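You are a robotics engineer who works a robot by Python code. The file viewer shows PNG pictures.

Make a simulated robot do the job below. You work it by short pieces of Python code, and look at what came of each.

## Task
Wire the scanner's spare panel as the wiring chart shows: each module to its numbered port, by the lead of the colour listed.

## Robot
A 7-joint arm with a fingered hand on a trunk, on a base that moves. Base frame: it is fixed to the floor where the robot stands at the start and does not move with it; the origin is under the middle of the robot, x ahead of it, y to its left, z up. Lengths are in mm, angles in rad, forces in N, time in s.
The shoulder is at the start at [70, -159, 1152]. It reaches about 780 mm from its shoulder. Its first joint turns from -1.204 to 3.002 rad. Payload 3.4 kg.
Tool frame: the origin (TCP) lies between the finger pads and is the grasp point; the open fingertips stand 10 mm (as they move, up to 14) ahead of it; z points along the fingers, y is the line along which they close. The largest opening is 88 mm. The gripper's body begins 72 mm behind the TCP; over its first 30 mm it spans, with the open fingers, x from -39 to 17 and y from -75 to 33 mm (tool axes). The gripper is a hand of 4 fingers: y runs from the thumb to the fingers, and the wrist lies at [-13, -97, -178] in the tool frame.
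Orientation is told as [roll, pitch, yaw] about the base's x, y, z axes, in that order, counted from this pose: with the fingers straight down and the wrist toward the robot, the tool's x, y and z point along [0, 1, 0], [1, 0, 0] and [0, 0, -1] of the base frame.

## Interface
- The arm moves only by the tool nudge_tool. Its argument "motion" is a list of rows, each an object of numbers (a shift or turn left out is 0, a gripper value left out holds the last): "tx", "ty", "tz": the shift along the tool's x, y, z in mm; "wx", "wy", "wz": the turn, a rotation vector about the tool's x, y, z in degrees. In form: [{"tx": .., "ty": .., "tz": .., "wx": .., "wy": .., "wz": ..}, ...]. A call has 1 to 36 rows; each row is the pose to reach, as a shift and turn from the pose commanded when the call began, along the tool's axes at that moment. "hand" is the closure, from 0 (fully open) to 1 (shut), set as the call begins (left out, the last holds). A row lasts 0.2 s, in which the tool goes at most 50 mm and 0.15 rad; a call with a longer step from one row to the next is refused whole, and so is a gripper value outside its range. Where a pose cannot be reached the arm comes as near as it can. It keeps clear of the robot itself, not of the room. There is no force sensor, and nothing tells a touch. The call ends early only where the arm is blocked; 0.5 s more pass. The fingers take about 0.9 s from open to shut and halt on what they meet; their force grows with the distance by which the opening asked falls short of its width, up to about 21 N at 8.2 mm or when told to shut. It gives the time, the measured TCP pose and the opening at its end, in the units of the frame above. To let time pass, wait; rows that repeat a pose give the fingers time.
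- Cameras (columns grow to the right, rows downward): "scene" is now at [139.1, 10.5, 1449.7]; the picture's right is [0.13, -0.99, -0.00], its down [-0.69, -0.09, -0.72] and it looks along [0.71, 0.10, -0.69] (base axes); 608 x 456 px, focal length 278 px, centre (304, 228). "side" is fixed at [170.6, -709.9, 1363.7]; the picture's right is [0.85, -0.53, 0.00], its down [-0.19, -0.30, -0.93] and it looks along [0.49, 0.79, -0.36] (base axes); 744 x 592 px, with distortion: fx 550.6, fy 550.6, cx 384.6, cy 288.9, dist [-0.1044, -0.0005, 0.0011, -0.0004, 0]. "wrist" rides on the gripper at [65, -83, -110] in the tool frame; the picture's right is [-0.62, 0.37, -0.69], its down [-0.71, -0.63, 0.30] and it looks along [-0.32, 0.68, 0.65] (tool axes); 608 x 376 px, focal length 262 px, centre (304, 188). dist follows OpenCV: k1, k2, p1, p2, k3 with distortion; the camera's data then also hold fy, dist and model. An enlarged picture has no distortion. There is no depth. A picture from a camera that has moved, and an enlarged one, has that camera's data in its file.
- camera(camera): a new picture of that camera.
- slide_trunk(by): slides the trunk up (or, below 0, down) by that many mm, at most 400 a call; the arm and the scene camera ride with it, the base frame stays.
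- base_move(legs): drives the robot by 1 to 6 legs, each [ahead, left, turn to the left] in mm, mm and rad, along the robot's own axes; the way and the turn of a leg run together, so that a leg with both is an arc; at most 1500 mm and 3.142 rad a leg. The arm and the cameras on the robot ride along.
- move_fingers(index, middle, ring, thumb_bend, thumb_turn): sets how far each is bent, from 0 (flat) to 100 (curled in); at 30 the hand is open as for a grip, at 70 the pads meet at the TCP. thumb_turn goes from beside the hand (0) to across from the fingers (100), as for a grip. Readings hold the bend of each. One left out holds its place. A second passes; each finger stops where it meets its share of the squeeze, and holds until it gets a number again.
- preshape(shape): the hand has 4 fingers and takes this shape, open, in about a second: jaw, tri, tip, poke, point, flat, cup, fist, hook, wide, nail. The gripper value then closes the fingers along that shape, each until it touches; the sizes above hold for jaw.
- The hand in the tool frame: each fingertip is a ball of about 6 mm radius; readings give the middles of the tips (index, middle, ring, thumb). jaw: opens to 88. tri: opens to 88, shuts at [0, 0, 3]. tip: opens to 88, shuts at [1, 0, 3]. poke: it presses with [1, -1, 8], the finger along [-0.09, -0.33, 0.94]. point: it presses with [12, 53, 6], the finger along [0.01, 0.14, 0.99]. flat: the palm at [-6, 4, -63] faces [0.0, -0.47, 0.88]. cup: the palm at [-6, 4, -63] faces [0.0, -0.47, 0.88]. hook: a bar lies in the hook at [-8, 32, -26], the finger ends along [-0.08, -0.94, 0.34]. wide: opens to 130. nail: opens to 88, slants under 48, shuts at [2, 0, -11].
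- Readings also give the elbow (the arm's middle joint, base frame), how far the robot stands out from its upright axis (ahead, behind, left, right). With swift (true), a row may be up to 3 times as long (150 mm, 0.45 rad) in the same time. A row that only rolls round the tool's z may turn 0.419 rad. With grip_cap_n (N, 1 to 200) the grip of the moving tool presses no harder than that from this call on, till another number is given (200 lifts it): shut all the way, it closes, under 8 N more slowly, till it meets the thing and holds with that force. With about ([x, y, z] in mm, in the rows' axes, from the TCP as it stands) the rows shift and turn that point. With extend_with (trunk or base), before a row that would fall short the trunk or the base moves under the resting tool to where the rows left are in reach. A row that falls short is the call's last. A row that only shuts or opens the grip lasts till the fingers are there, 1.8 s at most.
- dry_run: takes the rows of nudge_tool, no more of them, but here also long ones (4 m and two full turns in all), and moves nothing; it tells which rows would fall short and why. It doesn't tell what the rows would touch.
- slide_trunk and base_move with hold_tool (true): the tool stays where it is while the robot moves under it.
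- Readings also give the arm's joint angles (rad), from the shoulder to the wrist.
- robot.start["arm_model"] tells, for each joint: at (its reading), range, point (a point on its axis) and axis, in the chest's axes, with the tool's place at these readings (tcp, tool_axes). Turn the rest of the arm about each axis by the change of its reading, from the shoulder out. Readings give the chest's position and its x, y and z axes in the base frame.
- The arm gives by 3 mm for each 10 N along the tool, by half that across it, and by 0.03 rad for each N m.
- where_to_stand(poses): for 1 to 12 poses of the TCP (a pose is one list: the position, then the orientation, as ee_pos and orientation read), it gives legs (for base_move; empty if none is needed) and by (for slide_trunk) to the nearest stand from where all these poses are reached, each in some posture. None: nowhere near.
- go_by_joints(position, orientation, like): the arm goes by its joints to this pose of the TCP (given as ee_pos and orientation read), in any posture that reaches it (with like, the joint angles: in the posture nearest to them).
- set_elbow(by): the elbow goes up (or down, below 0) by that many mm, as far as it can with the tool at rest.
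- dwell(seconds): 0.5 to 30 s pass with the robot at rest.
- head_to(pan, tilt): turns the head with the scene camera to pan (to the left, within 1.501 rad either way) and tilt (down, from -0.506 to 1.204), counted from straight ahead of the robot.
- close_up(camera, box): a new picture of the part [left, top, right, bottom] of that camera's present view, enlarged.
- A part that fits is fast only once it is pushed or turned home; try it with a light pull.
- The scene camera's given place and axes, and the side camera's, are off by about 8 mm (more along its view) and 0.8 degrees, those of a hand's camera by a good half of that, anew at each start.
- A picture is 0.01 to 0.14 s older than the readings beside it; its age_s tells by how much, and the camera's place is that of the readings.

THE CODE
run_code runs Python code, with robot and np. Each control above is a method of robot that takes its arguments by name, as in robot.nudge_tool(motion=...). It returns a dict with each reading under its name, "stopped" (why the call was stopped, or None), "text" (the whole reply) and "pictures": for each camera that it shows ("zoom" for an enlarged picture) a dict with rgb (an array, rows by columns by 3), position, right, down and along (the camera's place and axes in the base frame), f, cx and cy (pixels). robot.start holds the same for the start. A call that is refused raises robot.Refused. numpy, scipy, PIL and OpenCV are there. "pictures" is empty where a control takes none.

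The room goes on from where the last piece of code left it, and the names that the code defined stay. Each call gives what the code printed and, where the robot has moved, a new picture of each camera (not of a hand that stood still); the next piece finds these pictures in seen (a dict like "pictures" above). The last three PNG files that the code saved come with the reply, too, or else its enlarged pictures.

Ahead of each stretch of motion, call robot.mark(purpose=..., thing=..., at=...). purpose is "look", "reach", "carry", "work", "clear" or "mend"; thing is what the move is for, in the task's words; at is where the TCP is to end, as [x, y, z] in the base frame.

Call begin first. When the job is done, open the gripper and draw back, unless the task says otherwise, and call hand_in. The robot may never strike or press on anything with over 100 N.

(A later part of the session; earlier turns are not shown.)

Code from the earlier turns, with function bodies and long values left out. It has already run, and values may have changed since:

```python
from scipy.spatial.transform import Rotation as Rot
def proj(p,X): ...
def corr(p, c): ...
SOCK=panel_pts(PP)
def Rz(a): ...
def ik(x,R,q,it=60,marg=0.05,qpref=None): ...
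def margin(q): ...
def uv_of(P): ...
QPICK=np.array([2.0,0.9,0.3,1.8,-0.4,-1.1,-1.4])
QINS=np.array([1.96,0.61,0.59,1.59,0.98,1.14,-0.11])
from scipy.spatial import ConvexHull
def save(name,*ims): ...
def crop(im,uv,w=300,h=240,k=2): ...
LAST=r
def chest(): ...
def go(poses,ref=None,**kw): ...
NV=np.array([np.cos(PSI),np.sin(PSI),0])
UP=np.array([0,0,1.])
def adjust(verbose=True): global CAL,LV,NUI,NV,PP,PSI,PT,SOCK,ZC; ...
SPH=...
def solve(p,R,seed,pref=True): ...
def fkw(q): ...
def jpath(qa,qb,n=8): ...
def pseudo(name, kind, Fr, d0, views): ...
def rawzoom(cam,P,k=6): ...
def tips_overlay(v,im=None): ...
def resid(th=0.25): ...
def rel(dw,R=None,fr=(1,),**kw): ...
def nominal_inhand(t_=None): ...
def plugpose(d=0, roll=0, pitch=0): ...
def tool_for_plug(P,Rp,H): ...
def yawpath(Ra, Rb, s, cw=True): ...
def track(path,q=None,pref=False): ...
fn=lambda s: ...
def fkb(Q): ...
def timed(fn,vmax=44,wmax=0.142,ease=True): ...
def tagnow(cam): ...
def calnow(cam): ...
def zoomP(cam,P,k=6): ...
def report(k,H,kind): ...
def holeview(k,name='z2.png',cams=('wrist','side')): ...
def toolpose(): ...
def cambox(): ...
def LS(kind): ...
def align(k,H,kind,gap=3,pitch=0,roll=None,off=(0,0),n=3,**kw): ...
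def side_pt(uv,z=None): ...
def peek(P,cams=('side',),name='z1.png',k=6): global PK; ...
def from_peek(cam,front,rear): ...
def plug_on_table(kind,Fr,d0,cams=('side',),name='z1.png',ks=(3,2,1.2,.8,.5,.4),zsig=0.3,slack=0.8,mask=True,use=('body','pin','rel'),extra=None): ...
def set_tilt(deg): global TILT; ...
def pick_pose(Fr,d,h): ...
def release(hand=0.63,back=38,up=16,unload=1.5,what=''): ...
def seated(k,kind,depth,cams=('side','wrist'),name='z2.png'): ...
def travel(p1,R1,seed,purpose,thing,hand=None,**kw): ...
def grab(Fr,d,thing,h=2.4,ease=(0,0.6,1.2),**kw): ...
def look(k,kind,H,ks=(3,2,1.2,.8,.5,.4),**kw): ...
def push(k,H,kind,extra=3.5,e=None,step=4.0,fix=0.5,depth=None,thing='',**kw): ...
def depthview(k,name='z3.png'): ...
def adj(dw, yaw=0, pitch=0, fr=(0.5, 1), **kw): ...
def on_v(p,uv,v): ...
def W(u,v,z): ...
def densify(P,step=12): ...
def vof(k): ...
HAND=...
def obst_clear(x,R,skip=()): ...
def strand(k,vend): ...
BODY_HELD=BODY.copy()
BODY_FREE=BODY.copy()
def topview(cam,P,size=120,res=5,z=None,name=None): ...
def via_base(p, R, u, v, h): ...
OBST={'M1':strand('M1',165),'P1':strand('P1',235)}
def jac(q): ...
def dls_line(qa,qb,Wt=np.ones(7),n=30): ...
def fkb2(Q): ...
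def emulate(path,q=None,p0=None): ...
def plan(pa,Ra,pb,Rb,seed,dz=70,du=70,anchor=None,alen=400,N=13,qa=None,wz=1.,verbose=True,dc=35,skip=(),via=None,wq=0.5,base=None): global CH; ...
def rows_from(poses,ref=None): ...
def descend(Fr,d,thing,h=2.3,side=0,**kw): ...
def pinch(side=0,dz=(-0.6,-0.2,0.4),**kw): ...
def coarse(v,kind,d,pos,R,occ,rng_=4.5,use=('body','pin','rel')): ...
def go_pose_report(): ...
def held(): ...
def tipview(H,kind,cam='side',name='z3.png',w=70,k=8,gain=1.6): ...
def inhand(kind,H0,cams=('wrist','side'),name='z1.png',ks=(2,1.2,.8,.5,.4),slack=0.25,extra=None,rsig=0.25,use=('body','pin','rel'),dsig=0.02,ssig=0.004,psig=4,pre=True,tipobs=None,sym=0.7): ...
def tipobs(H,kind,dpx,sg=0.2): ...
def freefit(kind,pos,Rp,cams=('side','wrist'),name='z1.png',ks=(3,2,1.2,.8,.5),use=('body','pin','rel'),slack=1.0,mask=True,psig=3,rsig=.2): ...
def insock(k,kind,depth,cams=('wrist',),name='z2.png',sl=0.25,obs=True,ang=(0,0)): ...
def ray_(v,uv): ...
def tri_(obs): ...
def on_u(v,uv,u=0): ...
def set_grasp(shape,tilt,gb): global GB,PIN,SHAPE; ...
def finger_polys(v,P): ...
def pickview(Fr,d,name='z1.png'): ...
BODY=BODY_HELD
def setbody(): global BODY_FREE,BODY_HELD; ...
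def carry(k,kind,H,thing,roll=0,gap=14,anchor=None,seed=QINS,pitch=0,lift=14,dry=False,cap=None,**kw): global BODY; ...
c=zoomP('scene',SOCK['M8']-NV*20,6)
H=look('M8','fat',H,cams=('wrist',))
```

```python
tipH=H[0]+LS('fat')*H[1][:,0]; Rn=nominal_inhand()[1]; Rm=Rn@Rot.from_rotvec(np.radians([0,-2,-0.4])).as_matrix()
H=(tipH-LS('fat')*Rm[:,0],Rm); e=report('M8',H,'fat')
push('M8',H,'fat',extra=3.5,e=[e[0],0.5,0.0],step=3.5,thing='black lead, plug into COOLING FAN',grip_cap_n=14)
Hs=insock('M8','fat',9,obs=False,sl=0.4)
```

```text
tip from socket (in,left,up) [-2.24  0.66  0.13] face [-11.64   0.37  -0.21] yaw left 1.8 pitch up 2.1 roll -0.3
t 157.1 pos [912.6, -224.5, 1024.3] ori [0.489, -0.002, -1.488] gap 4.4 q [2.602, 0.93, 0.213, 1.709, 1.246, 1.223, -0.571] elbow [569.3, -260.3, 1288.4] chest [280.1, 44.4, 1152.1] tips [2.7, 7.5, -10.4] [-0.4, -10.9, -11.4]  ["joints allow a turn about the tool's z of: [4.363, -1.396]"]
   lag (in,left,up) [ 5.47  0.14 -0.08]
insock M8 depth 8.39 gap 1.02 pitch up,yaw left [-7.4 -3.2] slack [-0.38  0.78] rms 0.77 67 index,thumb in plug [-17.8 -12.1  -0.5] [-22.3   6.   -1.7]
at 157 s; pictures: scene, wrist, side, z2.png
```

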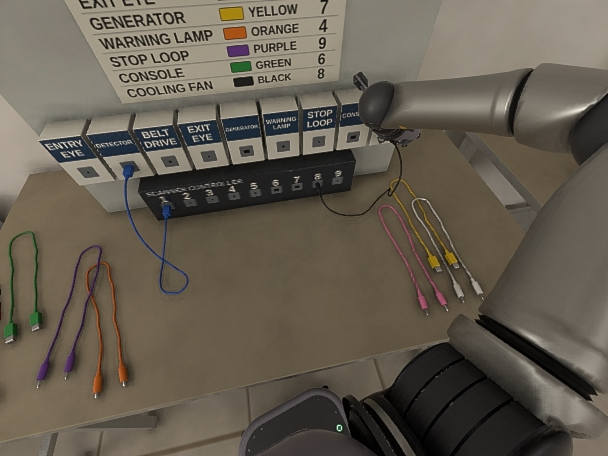

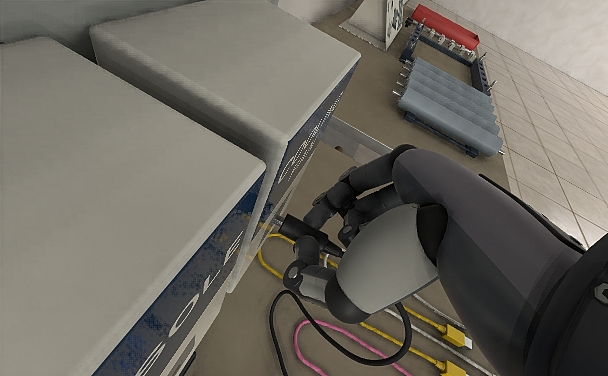

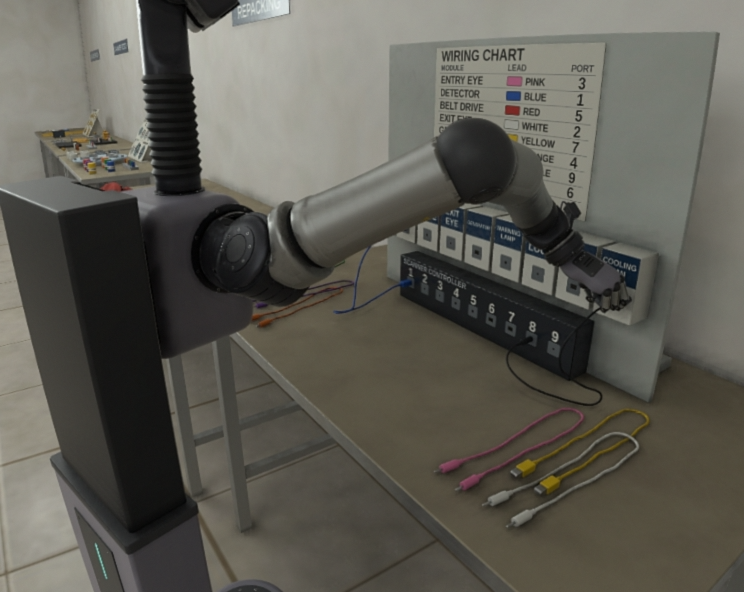

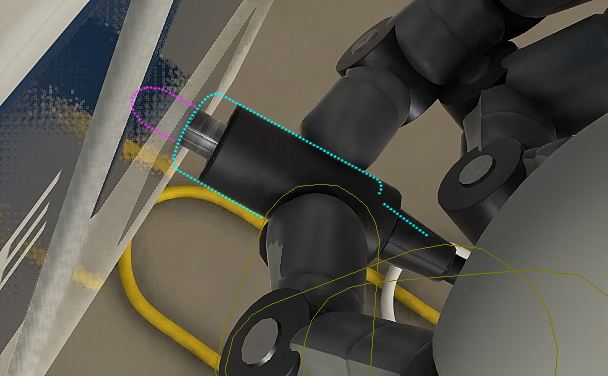

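```python
Hs=insock('M8','fat',5,obs=False,sl=0.5,name='z1.png')
robot.mark(purpose='work',thing='black lead, plug into COOLING FAN',at=(toolpose()[0]+NV*4.5).tolist())
adj([4.5,0,0],fr=(.5,1),grip_cap_n=18)
Hs=insock('M8','fat',8.5,obs=False,sl=0.5)
```

```text
insock M8 depth 4.87 gap 4.54 pitch up,yaw left [2.4 4.8] slack [-0.49  0.96] rms 0.71 60 index,thumb in plug [-15.5  -9.2   3. ] [-17.6   9.4   2.5]
t 158.0 pos [917.5, -224.5, 1023.3] ori [0.489, -0.004, -1.486] gap 5.2 q [2.583, 0.922, 0.223, 1.688, 1.253, 1.216, -0.578] elbow [576.3, -260.3, 1285.5] chest [281.0, 44.5, 1152.0] tips [2.7, 7.5, -10.4] [0.6, -11.2, -12.1]  ["joints allow a turn about the tool's z of: [4.363, -1.396]"]
   went [ 5.28 -0.55  1.04]
insock M8 depth 10.19 gap -0.79 pitch up,yaw left [-4.5 -0.9] slack [ 0.28 -0.49] rms 0.69 60 index,thumb in plug [-14.8 -11.7   2. ] [-18.2   6.9   2.2]
at 158 s; pictures: scene, wrist, side, z1.png, z2.png
```

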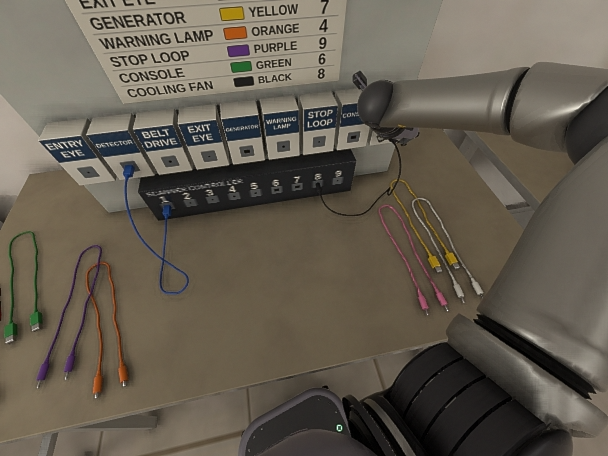

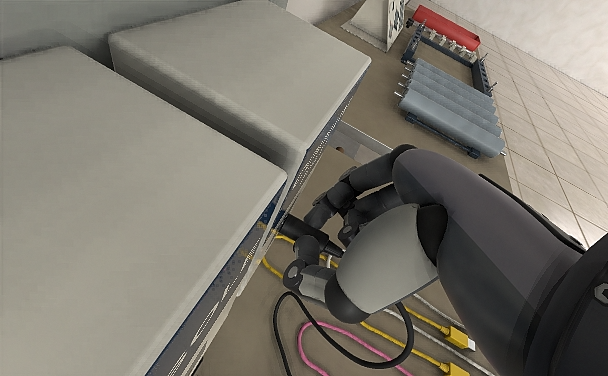

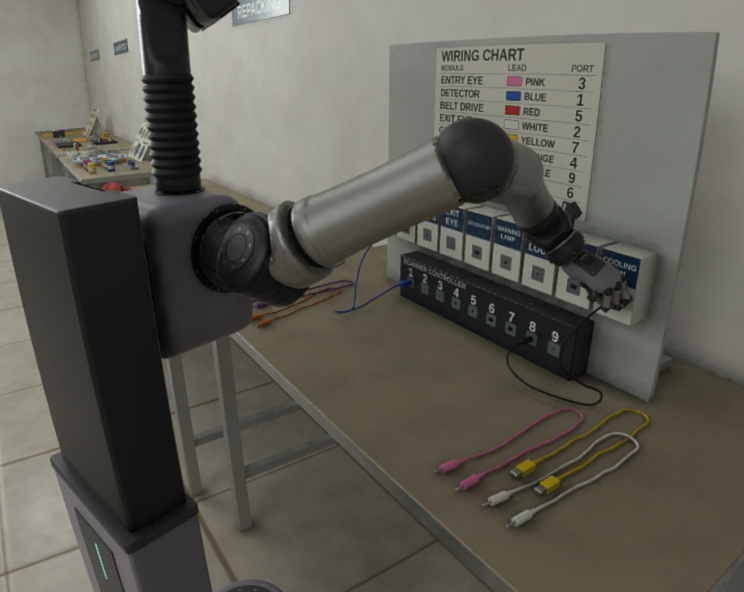

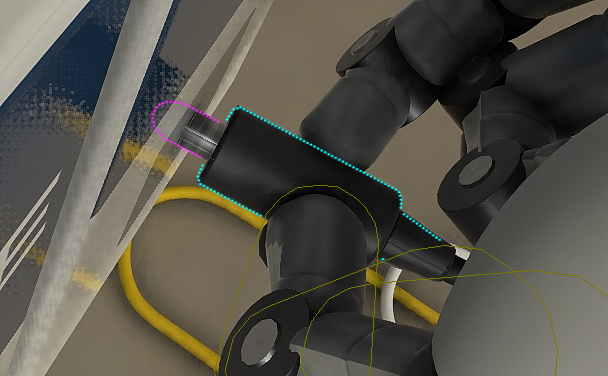

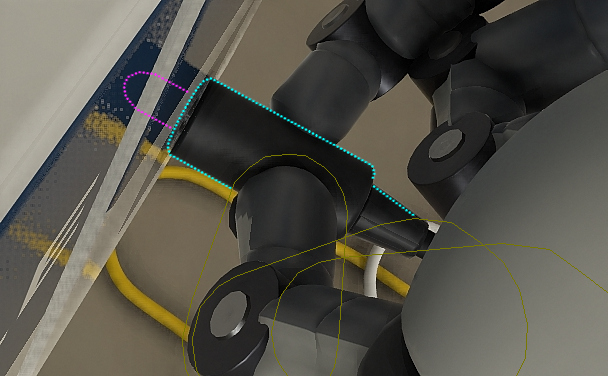

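```python
def gapview(k,cams=('wrist',),name=None,w=16):
    ims=[]
    for c_ in cams:
        v=zoomP(c_,SOCK[k]-NV*3,6); ppm=v['f']/((SOCK[k]-v['position'])@v['along']); n=int(w*ppm)
        im=crop(v['rgb'],proj(v,SOCK[k]-NV*3),2*n,int(1.5*n),480/(2*n)); f=im.astype(float); lo,hi=np.percentile(f,[.5,99]); ims.append(np.clip(((f-lo)/(hi-lo)).clip(0,1)**.7*255,0,255).astype(np.uint8))
    if name: save(name,*ims)
    return ims
a=gapview('M8')
robot.mark(purpose='work',thing='black lead, light pull at COOLING FAN',at=(toolpose()[0]-NV*2).tolist())
adj([-6.8,0,0],fr=(.6,1))
b=gapview('M8'); save('z1.png',*a,*b)
```

```text
t 158.8 pos [915.6, -223.5, 1023.6] ori [0.49, -0.004, -1.486] gap 4.8 q [2.601, 0.929, 0.213, 1.709, 1.244, 1.222, -0.569] elbow [571.1, -259.3, 1285.6] chest [282.5, 44.9, 1152.3] tips [2.7, 7.5, -10.4] [1.8, -9.8, -11.6]  ["joints allow a turn about the tool's z of: [4.363, -1.396]"]
   went [-2.43  0.98  0.35]
at 159 s; pictures: scene, wrist, side, z1.png
```

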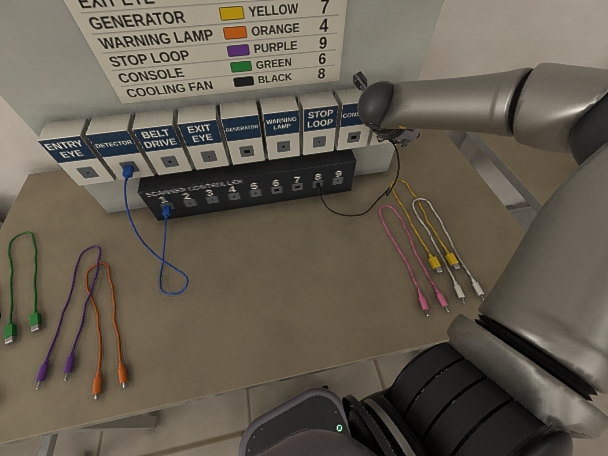

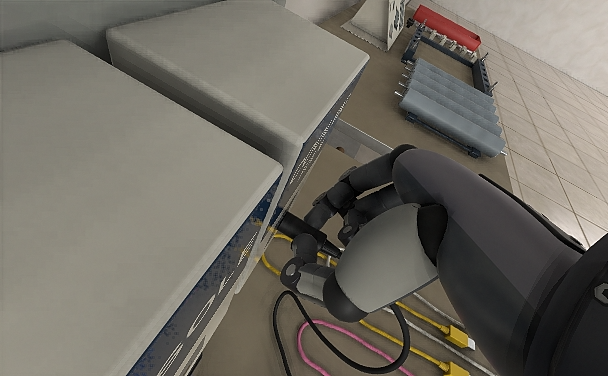

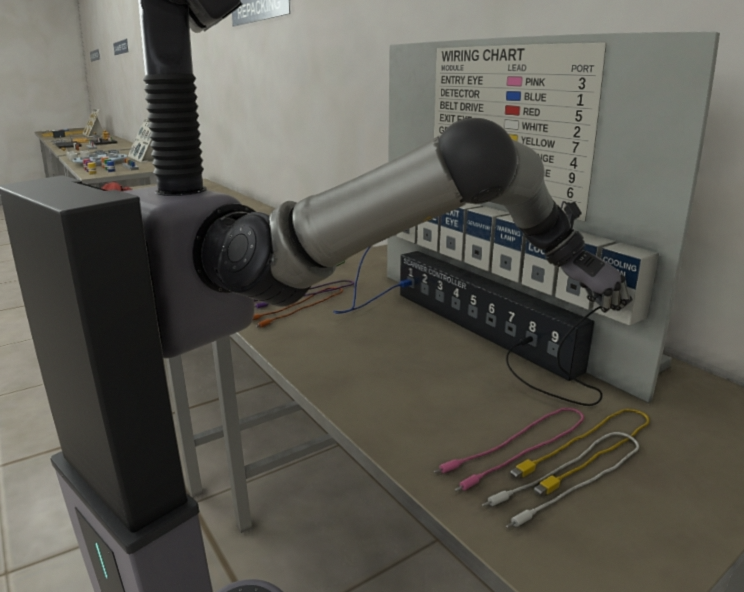

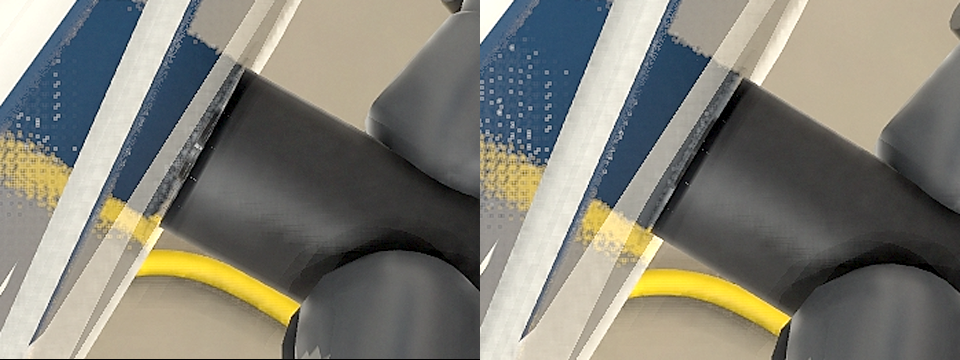

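```python
release(hand=0.70,back=42,up=20,unload=1.6,what='black lead, plug in COOLING FAN')
seated('M8','fat',9.4,cams=('side',),name='z2.png')
FrA,dA=plug_on_table('thin',np.array([572.5,-233.2,ZC]),np.radians(-176),cams=('side','scene'))
s=zoomP('side',W(-60,-250,930),2.5); c=zoomP('scene',W(-60,-250,930),2.5); save('z3.png',s['rgb'],c['rgb'])
```

```text
t 160.3 pos [873.1, -226.1, 1043.0] ori [0.49, -0.003, -1.486] gap 26.5 q [2.852, 1.004, 0.089, 1.902, 1.211, 1.323, -0.562] elbow [534.2, -283.6, 1289.3] chest [282.7, 44.9, 1152.3] tips [1.9, 18.5, -9.8] [2.3, -20.8, -11.9]  ["joints allow a turn about the tool's z of: [4.363, -1.745]"]
   err [ 0.59  1.82 -1.11] [-0.05  0.12  0.06]
seated M8 depth 9.01 gap 0.39 pitch,yaw [-1.9  1. ] slack [-0.   -0.01] rms 0.45 15
plug [ 573.6  -234.28  855.55] uv [-355. -311.] deg -181.9 scale -0.003 slack [-0.43  0.58] sd [0.21 0.24 0.26 0.  ] rms 0.78 197
at 160 s; pictures: scene, wrist, side, z2.png, z1.png, z3.png
```

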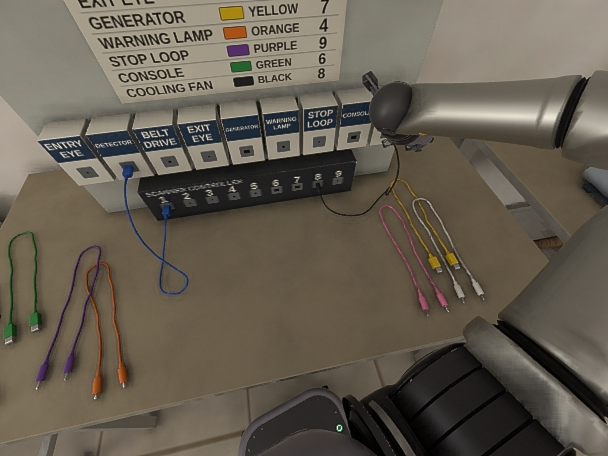

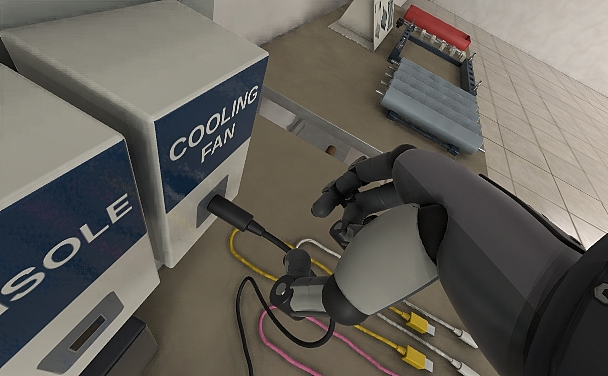

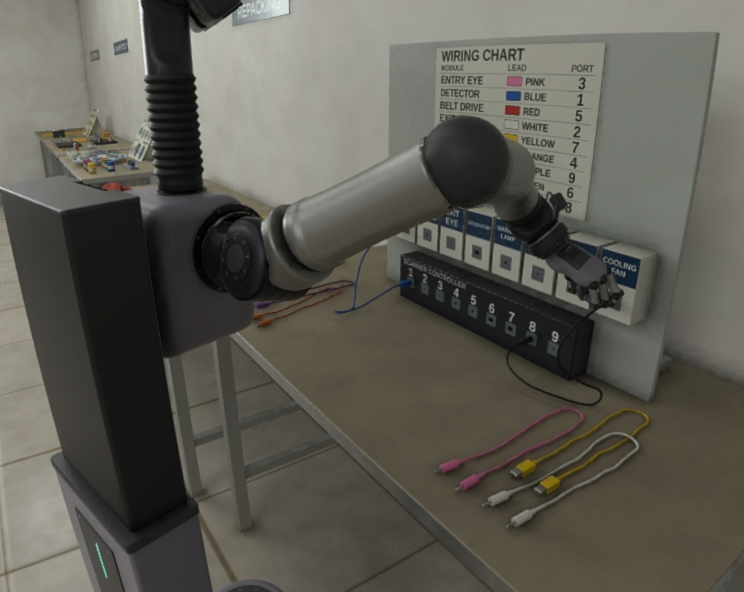

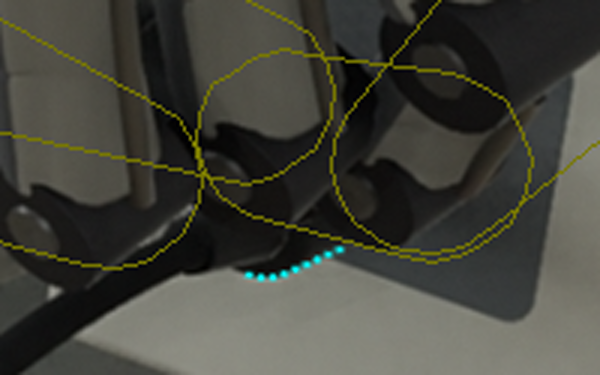

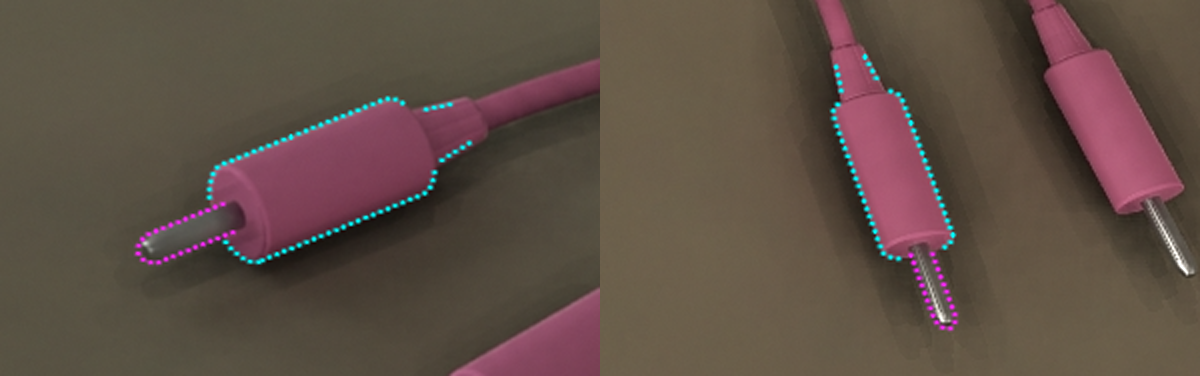

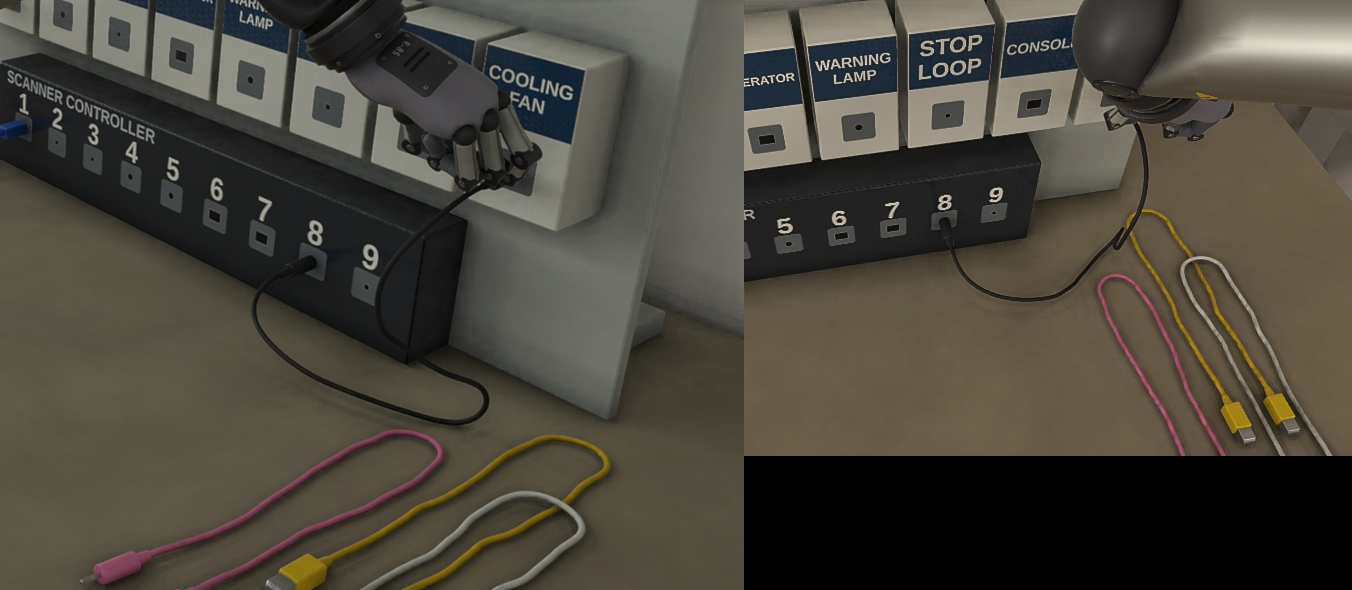

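```python
def trace(s,a,c,b,n=60):
    def rs(P):
        P=np.array(P,float); d=np.r_[0,np.cumsum(np.linalg.norm(np.diff(P,axis=0),axis=1))]; q=np.linspace(0,d[-1],n)
        return np.c_[np.interp(q,d,P[:,0]),np.interp(q,d,P[:,1])]
    A,Bq=rs(a),rs(b); X=np.zeros((n,n,3)); C=np.zeros((n,n))
    for i in range(n):
        o1,d1=ray_(s,A[i])
        for j in range(n):
            o2,d2=ray_(c,Bq[j]); M=np.c_[d1,-d2]; t_=np.linalg.lstsq(M,o2-o1,rcond=None)[0]; x1,x2=o1+t_[0]*d1,o2+t_[1]*d2
            X[i,j]=(x1+x2)/2; C[i,j]=np.linalg.norm(x1-x2)+max(0,848-X[i,j,2])*2
    D=np.full((n+1,n+1),1e9); D[0,0]=0
    for i in range(n):
        for j in range(n): D[i+1,j+1]=C[i,j]+min(D[i,j],D[i,j+1]+.5,D[i+1,j]+.5)
    i=j=n; out=[]
    while i>0 and j>0:
        out.append(X[i-1,j-1]); m=np.argmin([D[i-1,j-1],D[i-1,j]+.5,D[i,j-1]+.5]); i-=m!=2; j-=m!=1
    out=np.array(out[::-1]); print([tuple(int(x) for x in (*uv_of(P),P[2])) for P in out[::max(1,len(out)//12)]]); return out
Xk=trace(s,[(305,263),(270,283),(254,315),(275,355),(340,393),(420,418),(465,422),(487,402),(470,380),(420,362),(385,335),(378,290),(395,255),(440,212),(480,187)],c,np.array([(948,228),(957,262),(975,287),(1030,299),(1075,280),(1105,247),(1122,230),(1117,247),(1135,222),(1146,180),(1138,125)])-[744,0])
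del OBST['P8']; OBST['black']=np.r_[densify([SOCK['P8'],Xk[0]]),Xk,densify([Xk[-1],SOCK['M8']-NV*40,SOCK['M8']])]
print({k:len(v) for k,v in OBST.items()})
set_grasp('nail',34,19); setbody()
def dryrun(Fr,d,seed,k,kind,roll,seed2=QINS,anchor=None,**kw):
    global BODY
    BODY=BODY_FREE; p0,R0=toolpose(); p1,R1=pick_pose(Fr,d,30); plan(p0,R0,p1,R1,seed,verbose=1); qa=plan.em[-1]
    BODY=BODY_HELD; Rp=plugpose(0,np.radians(roll)); p2,R2=tool_for_plug(SOCK[k]-NV*14-Rp[:,0]*LS(kind),Rp,nominal_inhand()); pa,Ra=pick_pose(Fr,d,16)
    plan(pa,Ra,p2,R2,seed2,qa=qa,verbose=1,anchor=None if anchor is None else SOCK[anchor]-NV*40,**kw)
def handclear(k,roll,kind='thin'):
    Rp=plugpose(0,np.radians(roll)); out=[]
    for g in (0,25,50):
        p2,R2=tool_for_plug(SOCK[k]-NV*g,Rp,nominal_inhand()); out.append(obst_clear(p2[None],R2[None]).min().round())
    return out
for roll in (0,20,35,50,65,80): print(roll,handclear('P3',roll))
dryrun(FrA,dA,QPICK,'P3','thin',45)
```

```text
[(-11, -163, 900), (-56, -164, 892), (-89, -185, 885), (-101, -222, 875), (-79, -259, 854), (-60, -302, 853), (-34, -337, 857), (-49, -337, 894), (-87, -313, 919), (-110, -302, 965), (-101, -309, 997), (-74, -316, 1019)]
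{'M1': 28, 'P1': 17, 'black': 80}
0 [np.float64(-8.0), np.float64(-1.0), np.float64(2.0)]
20 [np.float64(40.0), np.float64(37.0), np.float64(39.0)]
35 [np.float64(68.0), np.float64(65.0), np.float64(65.0)]
50 [np.float64(79.0), np.float64(79.0), np.float64(81.0)]
65 [np.float64(81.0), np.float64(81.0), np.float64(82.0)]
80 [np.float64(85.0), np.float64(85.0), np.float64(83.0)]
rows 30 cost 18.8 q end [ 2.57  0.91 -0.69  1.74  0.04 -1.21 -2.05] emulated [ 2.56  0.9  -0.69  1.74  0.05 -1.21 -2.06] min margin 0.06 min clear z 28 u 32 lead 10
   0 [ -59. -322.] 1044.0 dir [ 0.99  0.1  -0.11] clear z 197 u 32 lead 10 
   5 [ -89. -289.] 1048.0 dir [ 0.86  0.38 -0.33] clear z 191 u 74 lead 27 
   10 [ -99. -259.] 1005.0 dir [ 0.42  0.6  -0.68] clear z 151 u 69 lead 40 
   15 [-115. -253.] 970.0 dir [-0.21  0.57 -0.8 ] clear z 123 u 81 lead 35 
   20 [-186. -265.] 1000.0 dir [-0.76  0.37 -0.53] clear z 149 u 131 lead 62 
   25 [-299. -295.] 969.0 dir [-1.    0.07 -0.06] clear z 121 u 160 lead 111 
   29 [-341. -312.] 876.0 dir [-1.    0.03  0.  ] clear z 28 u 190 lead 123 
rows 27 cost 28.0 q end [2.02 0.16 0.62 1.57 1.53 0.69 0.5 ] emulated [2.01 0.17 0.63 1.57 1.52 0.7  0.49] min margin 0.26 min clear z 24 u 12 lead 70
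   0 [-338. -310.] 872.0 dir [-1.    0.04  0.01] clear z 24 u 186 lead 119 
   4 [-278. -218.] 943.0 dir [-0.92  0.39 -0.03] clear z 91 u 161 lead 88 
   8 [-211.  -96.] 927.0 dir [-0.58  0.8  -0.18] clear z 75 u 141 lead 106 
   12 [-179.    0.] 945.0 dir [-0.07  0.98 -0.21] clear z 91 u 127 lead 162 
   16 [-173.   62.] 973.0 dir [ 0.47  0.87 -0.13] clear z 121 u 143 lead 120 
   20 [-136.   96.] 964.0 dir [0.85 0.53 0.01] clear z 106 u 107 lead 78 
   24 [-57. 115.] 907.0 dir [0.99 0.14 0.01] clear z 39 u 27 lead 79 
   26 [-42. 113.] 894.0 dir [1.   0.06 0.  ] clear z 24 u 12 lead 78
at 160 s; pictures: none, as the robot has not moved
```

```python
HAND_TIP=HAND.copy()
def seg(a,b,r,n=4): return [list(np.array(a)+(np.array(b)-np.array(a))*s)+[r] for s in np.linspace(0,1,n)]
def hand_nail(g=10):
    return np.array(seg([2,g,-10.5],[0.5,g+14.5,-14],6,3)+seg([0.5,g+14.5,-14],[2,g+27,-32],6.5)+seg([2,g+27,-32],[3,22,-62],7.5)+seg([1.7,-g,-12],[1,-g-19,-17],6.3)+seg([1,-g-19,-17],[1,-30,-42],7.5)+seg([2,-33,-48],[5,-38,-75],13,3)
     +seg([-8,1,-27],[-8,25,-26],6.5)+seg([-8,25,-26],[-10,22,-62],7.5)+seg([-22,0,-32],[-23,22,-30],6.5)+seg([-23,22,-30],[-26,20,-62],7.5)+[list(x) for x in HAND_TIP[13:]])
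HAND=hand_nail(18)
def vis(k,kind,roll,gap,H=None):
    H=H or nominal_inhand(); Rp=plugpose(0,np.radians(roll)); tip=SOCK[k]-NV*gap; p2,R2=tool_for_plug(tip-Rp[:,0]*LS(kind),Rp,H); Hd=hand_nail(10) if SHAPE=='nail' else HAND_TIP
    X=p2+Hd[:,:3]@R2.T; out=[]
    for c_ in ('side','scene'):
        o=CAMPOS[c_]
        for P in (tip,tip-Rp[:,0]*LS(kind)):
            d=(o-P)/np.linalg.norm(o-P); s=np.maximum((X-P)@d,0); out.append(int((np.linalg.norm(X-P-s[:,None]*d,axis=1)-Hd[:,3]).min().round()))
    return out
def campos():
    global CAMPOS
    CAMPOS={c_:corr(robot.camera(camera=c_)['pictures'][c_],calnow(c_))['position'] for c_ in ('side','scene')}
campos()
c_,A_=chest()
for roll in (10,20,30,40,50,65,80):
    Rp=plugpose(0,np.radians(roll)); p2,R2=tool_for_plug(SOCK['P3'],Rp,nominal_inhand()); q,e=ik(A_.T@(p2-c_),A_.T@R2,QINS,qpref=1)
    print(roll,[float(x) for x in handclear('P3',roll)],'vis side tip,face / scene tip,face',vis('P3','thin',roll,3),'margin %.2f e %.3f'%(margin(q),e),q.round(2))
```

```text
10 [17.0, 18.0, 20.0] vis side tip,face / scene tip,face [4, -4, 1, -4] margin 0.37 e 0.000 [ 1.69 -0.03  0.92  1.02  1.4   1.45  0.02]
20 [40.0, 37.0, 39.0] vis side tip,face / scene tip,face [6, -2, -1, -10] margin 0.49 e 0.000 [1.73 0.09 0.96 1.17 1.39 1.32 0.12]
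30 [59.0, 56.0, 57.0] vis side tip,face / scene tip,face [8, -2, -9, -14] margin 0.60 e 0.000 [1.74 0.2  0.99 1.29 1.36 1.19 0.2 ]
40 [77.0, 74.0, 74.0] vis side tip,face / scene tip,face [4, -4, -28, -30] margin 0.71 e 0.000 [1.74 0.31 1.02 1.39 1.32 1.05 0.27]
50 [85.0, 85.0, 86.0] vis side tip,face / scene tip,face [2, -8, -40, -41] margin 0.81 e 0.000 [1.73 0.41 1.03 1.47 1.28 0.89 0.34]
65 [95.0, 95.0, 87.0] vis side tip,face / scene tip,face [7, -3, -10, -12] margin 0.94 e 0.000 [1.7  0.54 1.03 1.55 1.2  0.64 0.45]
80 [100.0, 100.0, 88.0] vis side tip,face / scene tip,face [-8, -13, 1, -6] margin 0.93 e 0.000 [1.64 0.63 1.04 1.58 1.06 0.37 0.6 ]
at 160 s; pictures: none, as the robot has not moved
```

```python
def reach(Fr,d,seed,thing,hand=0.80,h=26,**kw):
    global BODY
    BODY=BODY_FREE; p1,R1=pick_pose(Fr,d,h); kw.setdefault('verbose',.1)
    return travel(p1,R1,seed,'reach',thing,hand=hand,**kw)
if reach(FrA,dA,QPICK,'pink lead, first plug',hand=0.81):
    FrA,dA=plug_on_table('thin',FrA,dA,cams=('side','wrist'),name='z2.png')
    descend(FrA,dA,'pink lead, first plug',h=1.5,side=0.8)
    pickview(FrA,dA)
```

```text
rows 30 cost 20.5 q end [ 2.53  0.9  -0.68  1.73  0.07 -1.2  -2.08] emulated [ 2.52  0.89 -0.68  1.73  0.08 -1.2  -2.09] min margin 0.07 min clear z 24 u 32 lead 25
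t 166.8 pos [588.3, -232.8, 871.9] ori [0.596, 0.001, 1.536] gap 17.1 q [2.37, 0.757, -0.696, 1.742, 0.284, -1.229, -2.246] elbow [600.8, -236.2, 1272.7] chest [282.6, 44.7, 1152.5] tips [2.0, 13.4, -11.4] [2.2, -14.9, -11.1]  ["joints allow a turn about the tool's z of: [6.283, -1.92]"]
   err [0.45 1.95 0.37] [-0.05  0.15 -0.11]
plug [ 573.71 -234.1   855.46] uv [-355. -310.] deg -182.0 scale -0.005 slack [ 0.06 -0.11] sd [0.22 0.26 0.27 0.  ] rms 0.50 150
t 167.9 pos [588.5, -234.5, 846.4] ori [0.596, 0.001, 1.536] gap 17.1 q [2.288, 0.819, -0.627, 1.689, 0.272, -1.197, -2.243] elbow [605.9, -241.4, 1250.7] chest [282.6, 44.7, 1152.5] tips [2.0, 13.4, -11.4] [2.2, -14.9, -11.1]  ["joints allow a turn about the tool's z of: [6.283, -1.92]"]
   err [ 0.51 -0.72 -0.49] [-0.05  0.15 -0.04]
   cam err [-0.23 -1.66 -0.51]
index,thumb in plug [-18.9 -12.5   1.5] [-18.5  15.8   1.3]
at 168 s; pictures: scene, wrist, side, z2.png, z1.png
```

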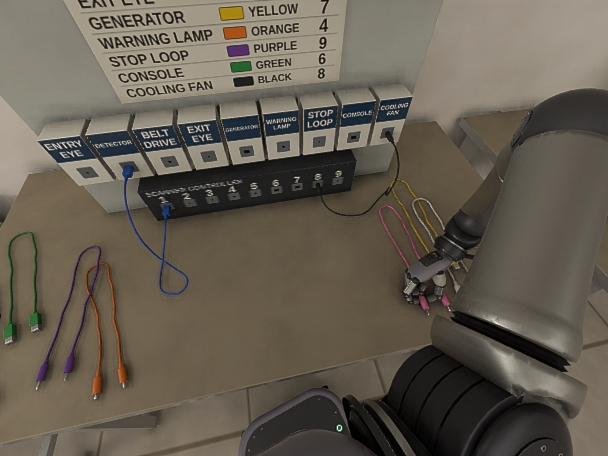

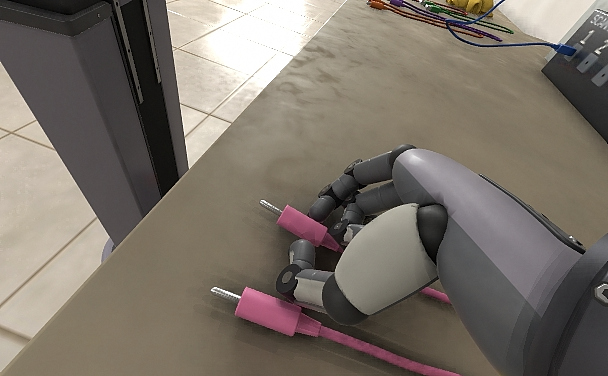

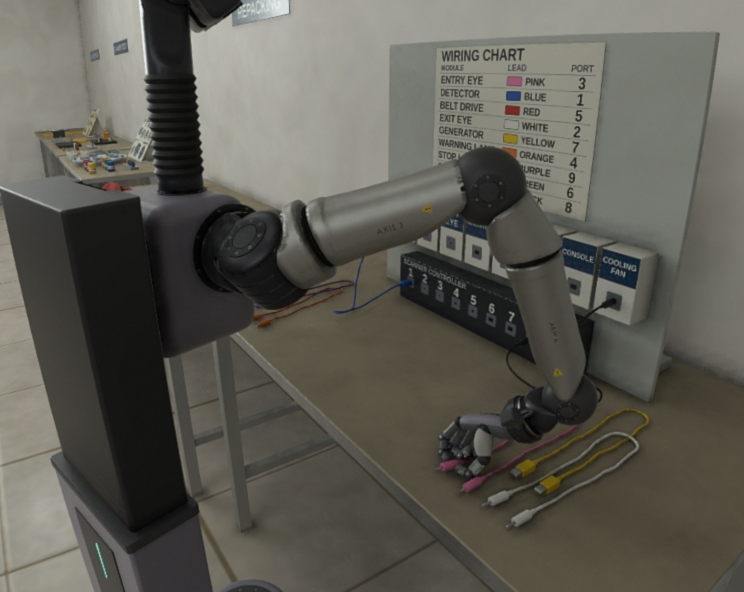

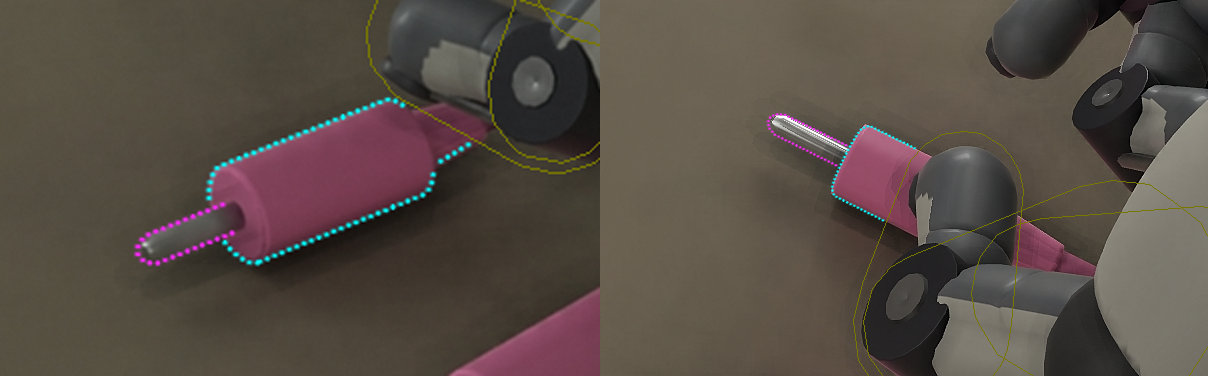

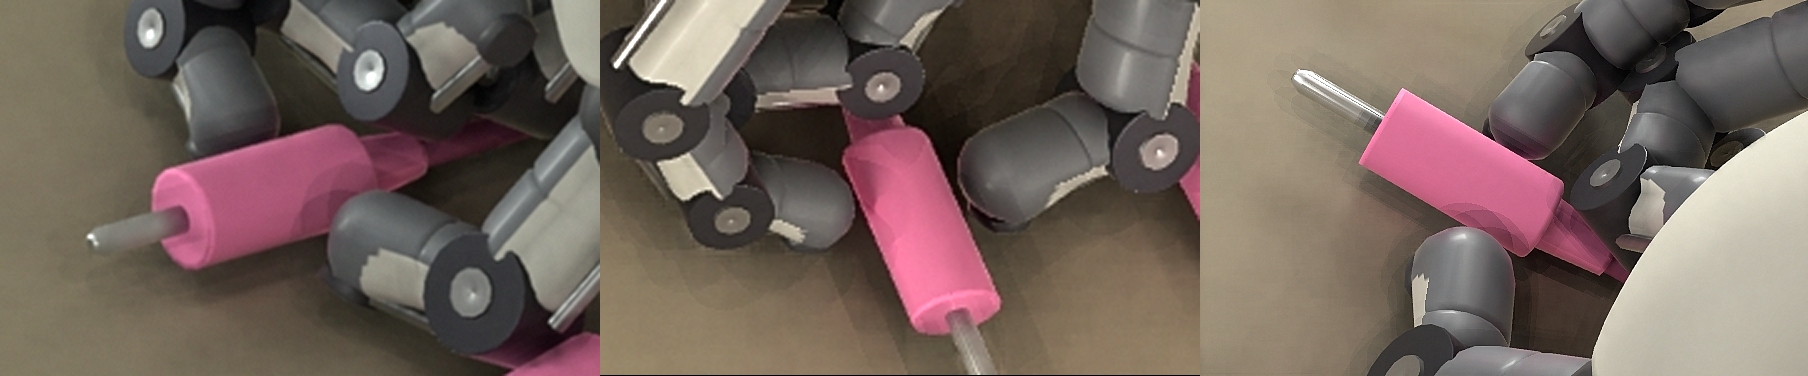

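```python
def take(kind,Fr,d,thing,side=0,dz=(0,0,0.3),cap=8,cams=('wrist','side','scene')):
    robot.mark(purpose='reach',thing=thing,at=toolpose()[0].tolist())
    pinch(side=side,dz=dz,grip_cap_n=cap)
    p,R=toolpose(); H=(R.T@(Fr-p),R.T@Rz(d)); H=(H[0]*[1,0,1]+[0,-1.5,0],H[1])
    return inhand(kind,H,cams=cams,name='z3.png')
H=take('thin',FrA,dA,'pink lead, first plug',side=-0.8)
if held() and abs(H[0][1]+1.5)<3.5:
    if carry('P3','thin',H,'pink lead, plug to port 3',roll=25,gap=15):
        H=look('P3','thin',H,cams=('wrist','side'))
```

```text
t 169.8 pos [588.0, -234.1, 845.9] ori [0.596, 0.003, 1.536] gap 7.2 q [2.286, 0.819, -0.627, 1.691, 0.272, -1.194, -2.243] elbow [607.9, -243.9, 1252.1] chest [282.5, 44.8, 1152.5] tips [2.5, 8.6, -9.7] [1.9, -12.2, -12.0]  ["joints allow a turn about the tool's z of: [6.283, -1.92]"]
   err [ 0.21  0.55 -0.78] [-0.18 -0.01  0.07]
inhand [17.41 -2.77 -0.43] roll,pitch,yaw [ 0.  -3.9  3.5] index,thumb in plug [-18.2 -10.3   0.6] [-18.6  10.6   2.2] slack [ 0.45 -0.84 -0.84 -0.37] sd [0.09 0.12 0.16] [0.6 0.2 0.1] rms 0.70 258 dims [26.37  5.97 13.93  1.69]
rows 31 cost 34.5 q end [ 2.05 -0.19  0.41  1.31  2.11  0.88  0.08] emulated [ 2.04 -0.18  0.42  1.31  2.09  0.89  0.08] min margin 0.23 min clear z 22 u 13 lead 48
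t 176.8 pos [858.6, 207.8, 889.3] ori [0.499, 0.43, -1.568] gap 6.7 q [2.037, -0.18, 0.419, 1.299, 2.091, 0.892, 0.079] elbow [621.4, 50.7, 1253.7] chest [284.2, 46.5, 1152.6] tips [3.5, 7.8, -10.5] [1.9, -12.2, -12.0]  ["joints allow a turn about the tool's z of: [3.84, -0.349]"]
   err [ 1.24  2.77 -0.74] [-0.17 -0.09  0.34]
wrist176.8 saw ['P2', 'P3', 'P4', 'P5']
nuisance [ 0.39 -0.48 -0.28] [0.  0.1 0.2]
inhand [17.85 -2.33 -0.65] roll,pitch,yaw [ 0.1 -2.2 -0.6] index,thumb in plug [-17.3 -10.3   0.8] [-19.6   9.7   1.2] slack [ 0.27 -0.06] sd [0.11 0.15 0.2 ] [0.6 0.7 0.5] rms 0.54 147 dims [26.43  5.98 13.97  1.72]
tip from socket (in,left,up) [-14.36  -1.25  -1.27] face [-28.33  -0.55  -0.54] yaw left -2.9 pitch up -3.0 roll 24.6
at 177 s; pictures: scene, wrist, side, z3.png, z1.png, z2.png
```

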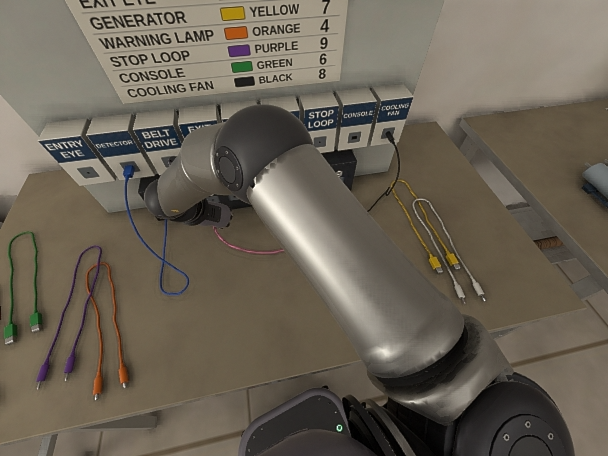

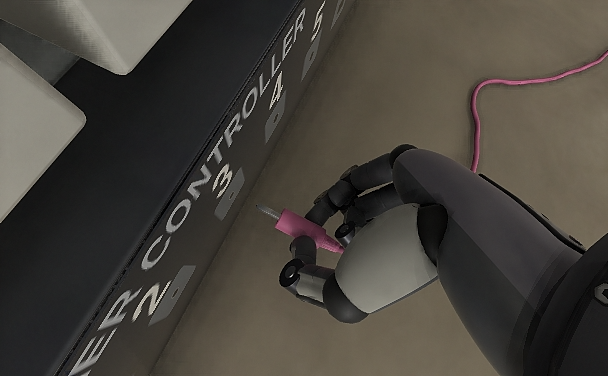

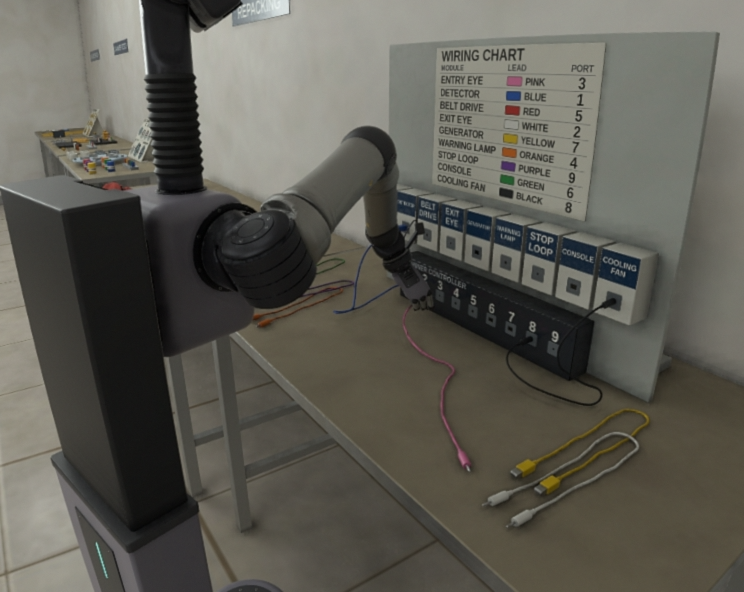

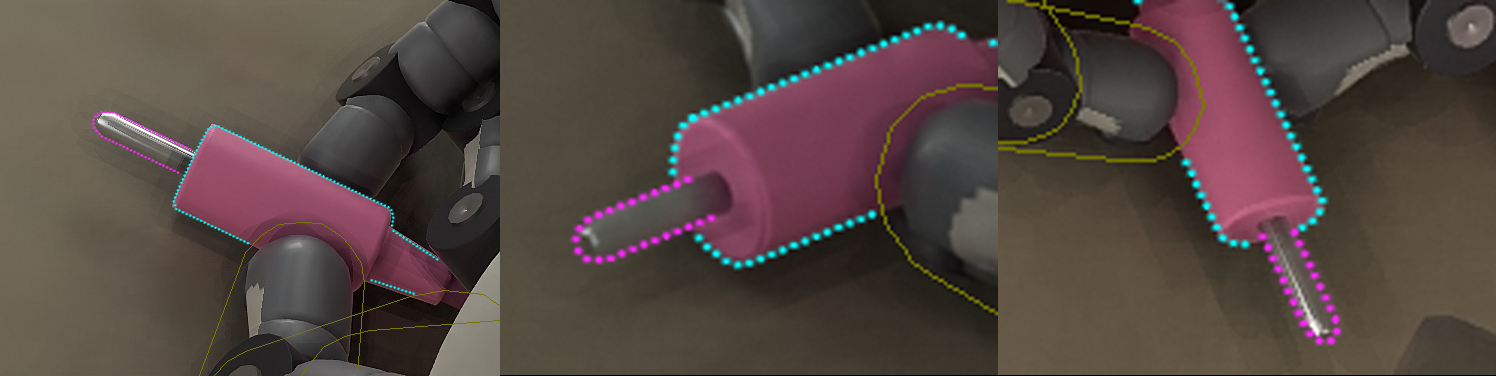

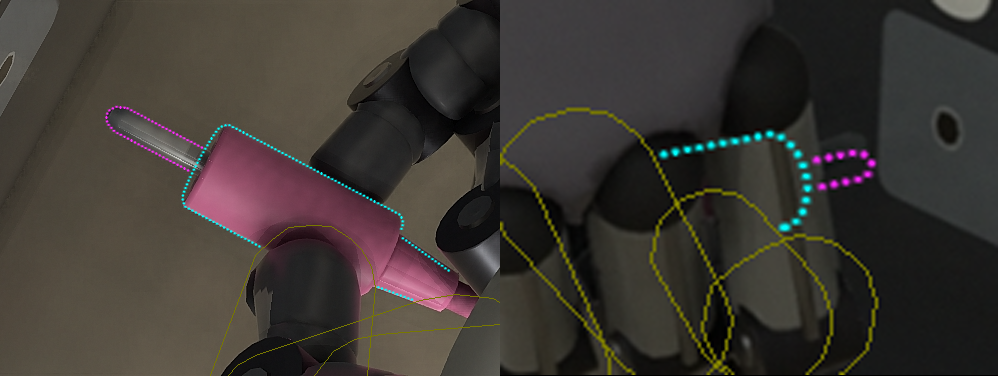

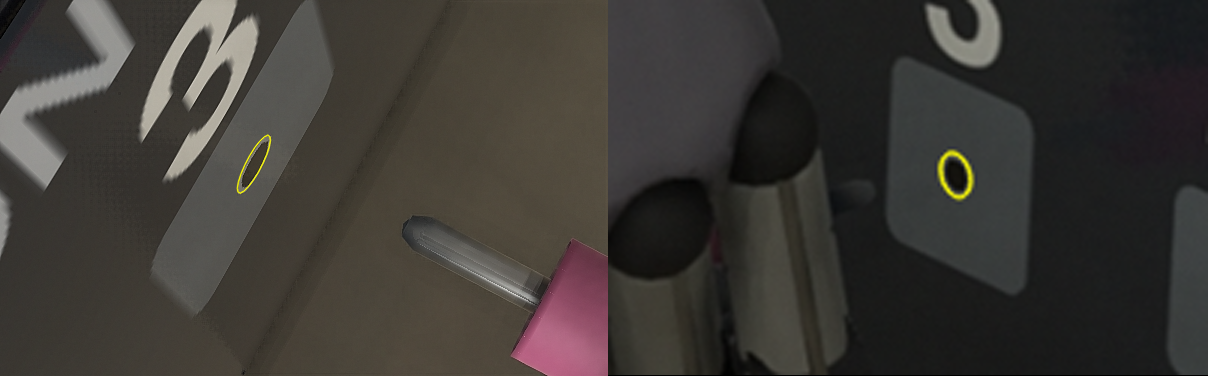

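```python
def hand_caps():
    tips=np.array(LAST['fingertips']); i,t_=tips[0],tips[3]
    if LAST['shape']=='nail':
        dip=i+[-1,14.5,-3.7]; pip=i+[0,26,-22]; ip=t_+[-.5,-19,-5]
    else:
        dip=i+[0,11,-10]; pip=i+[0,18,-31]; ip=t_+[0,-14,-13]
    return [(i,dip,7.5),(dip,pip,8),(pip,np.array([4,24,-62.]),9),(t_,ip,8),(ip,np.array([1,-30,-42.]),9.5),(np.array([2,-33,-48.]),np.array([5,-38,-75.]),14),
      (np.array([-8,1,-27.]),np.array([-8,25,-26.]),8),(np.array([-8,25,-26.]),np.array([-10,24,-62.]),9),(np.array([-22,0,-32.]),np.array([-23,22,-30.]),8),(np.array([-23,22,-30.]),np.array([-26,22,-62.]),9),
      (np.array([-8,1,-27.]),tips[1],7.5),(np.array([-22,0,-32.]),tips[2],7.5),(np.array([0,18,-72.]),np.array([-24,18,-72.]),15),(np.array([-10,10,-80.]),np.array([-12,-38,-108.]),27)]
def finger_polys(v,P):
    p,R=toolpose(); out=[]; dv=(P-v['position']); D=np.linalg.norm(dv); dv/=D
    for a,b,r_ in hand_caps():
        A,Bq=p+R@a,p+R@b
        if min((A-v['position'])@dv,(Bq-v['position'])@dv)>D-1 and True: continue
        if v.get('cam')=='wrist' and a[1]>-2 and b[1]>-12: continue
        X=np.r_[A+SPH*r_,Bq+SPH*r_]
        if ((X-v['position'])@v['along']).min()<10: continue
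        uv=proj(v,X); out.append(uv[ConvexHull(uv).vertices])
    return out
Hw=inhand('thin',H,cams=('wrist',)); report('P3',Hw,'thin')
tipview(Hw,'thin','side',name='z3.png',w=60,k=8)
```

```text
inhand [17.7  -2.03 -0.21] roll,pitch,yaw [ 0.1 -1.5 -1. ] index,thumb in plug [-17.3 -10.1   1.1] [-19.8   9.8   1.5] slack [] sd [0.23 0.37 0.48] [0.6 0.9 0.6] rms 0.41 100 dims [26.43  5.98 13.97  1.72]
tip from socket (in,left,up) [-14.31  -1.36  -2.02] face [-28.26  -0.64  -1.08] yaw left -3.0 pitch up -3.8 roll 24.6
px per mm 20.9
at 177 s; pictures: z1.png, z3.png
```

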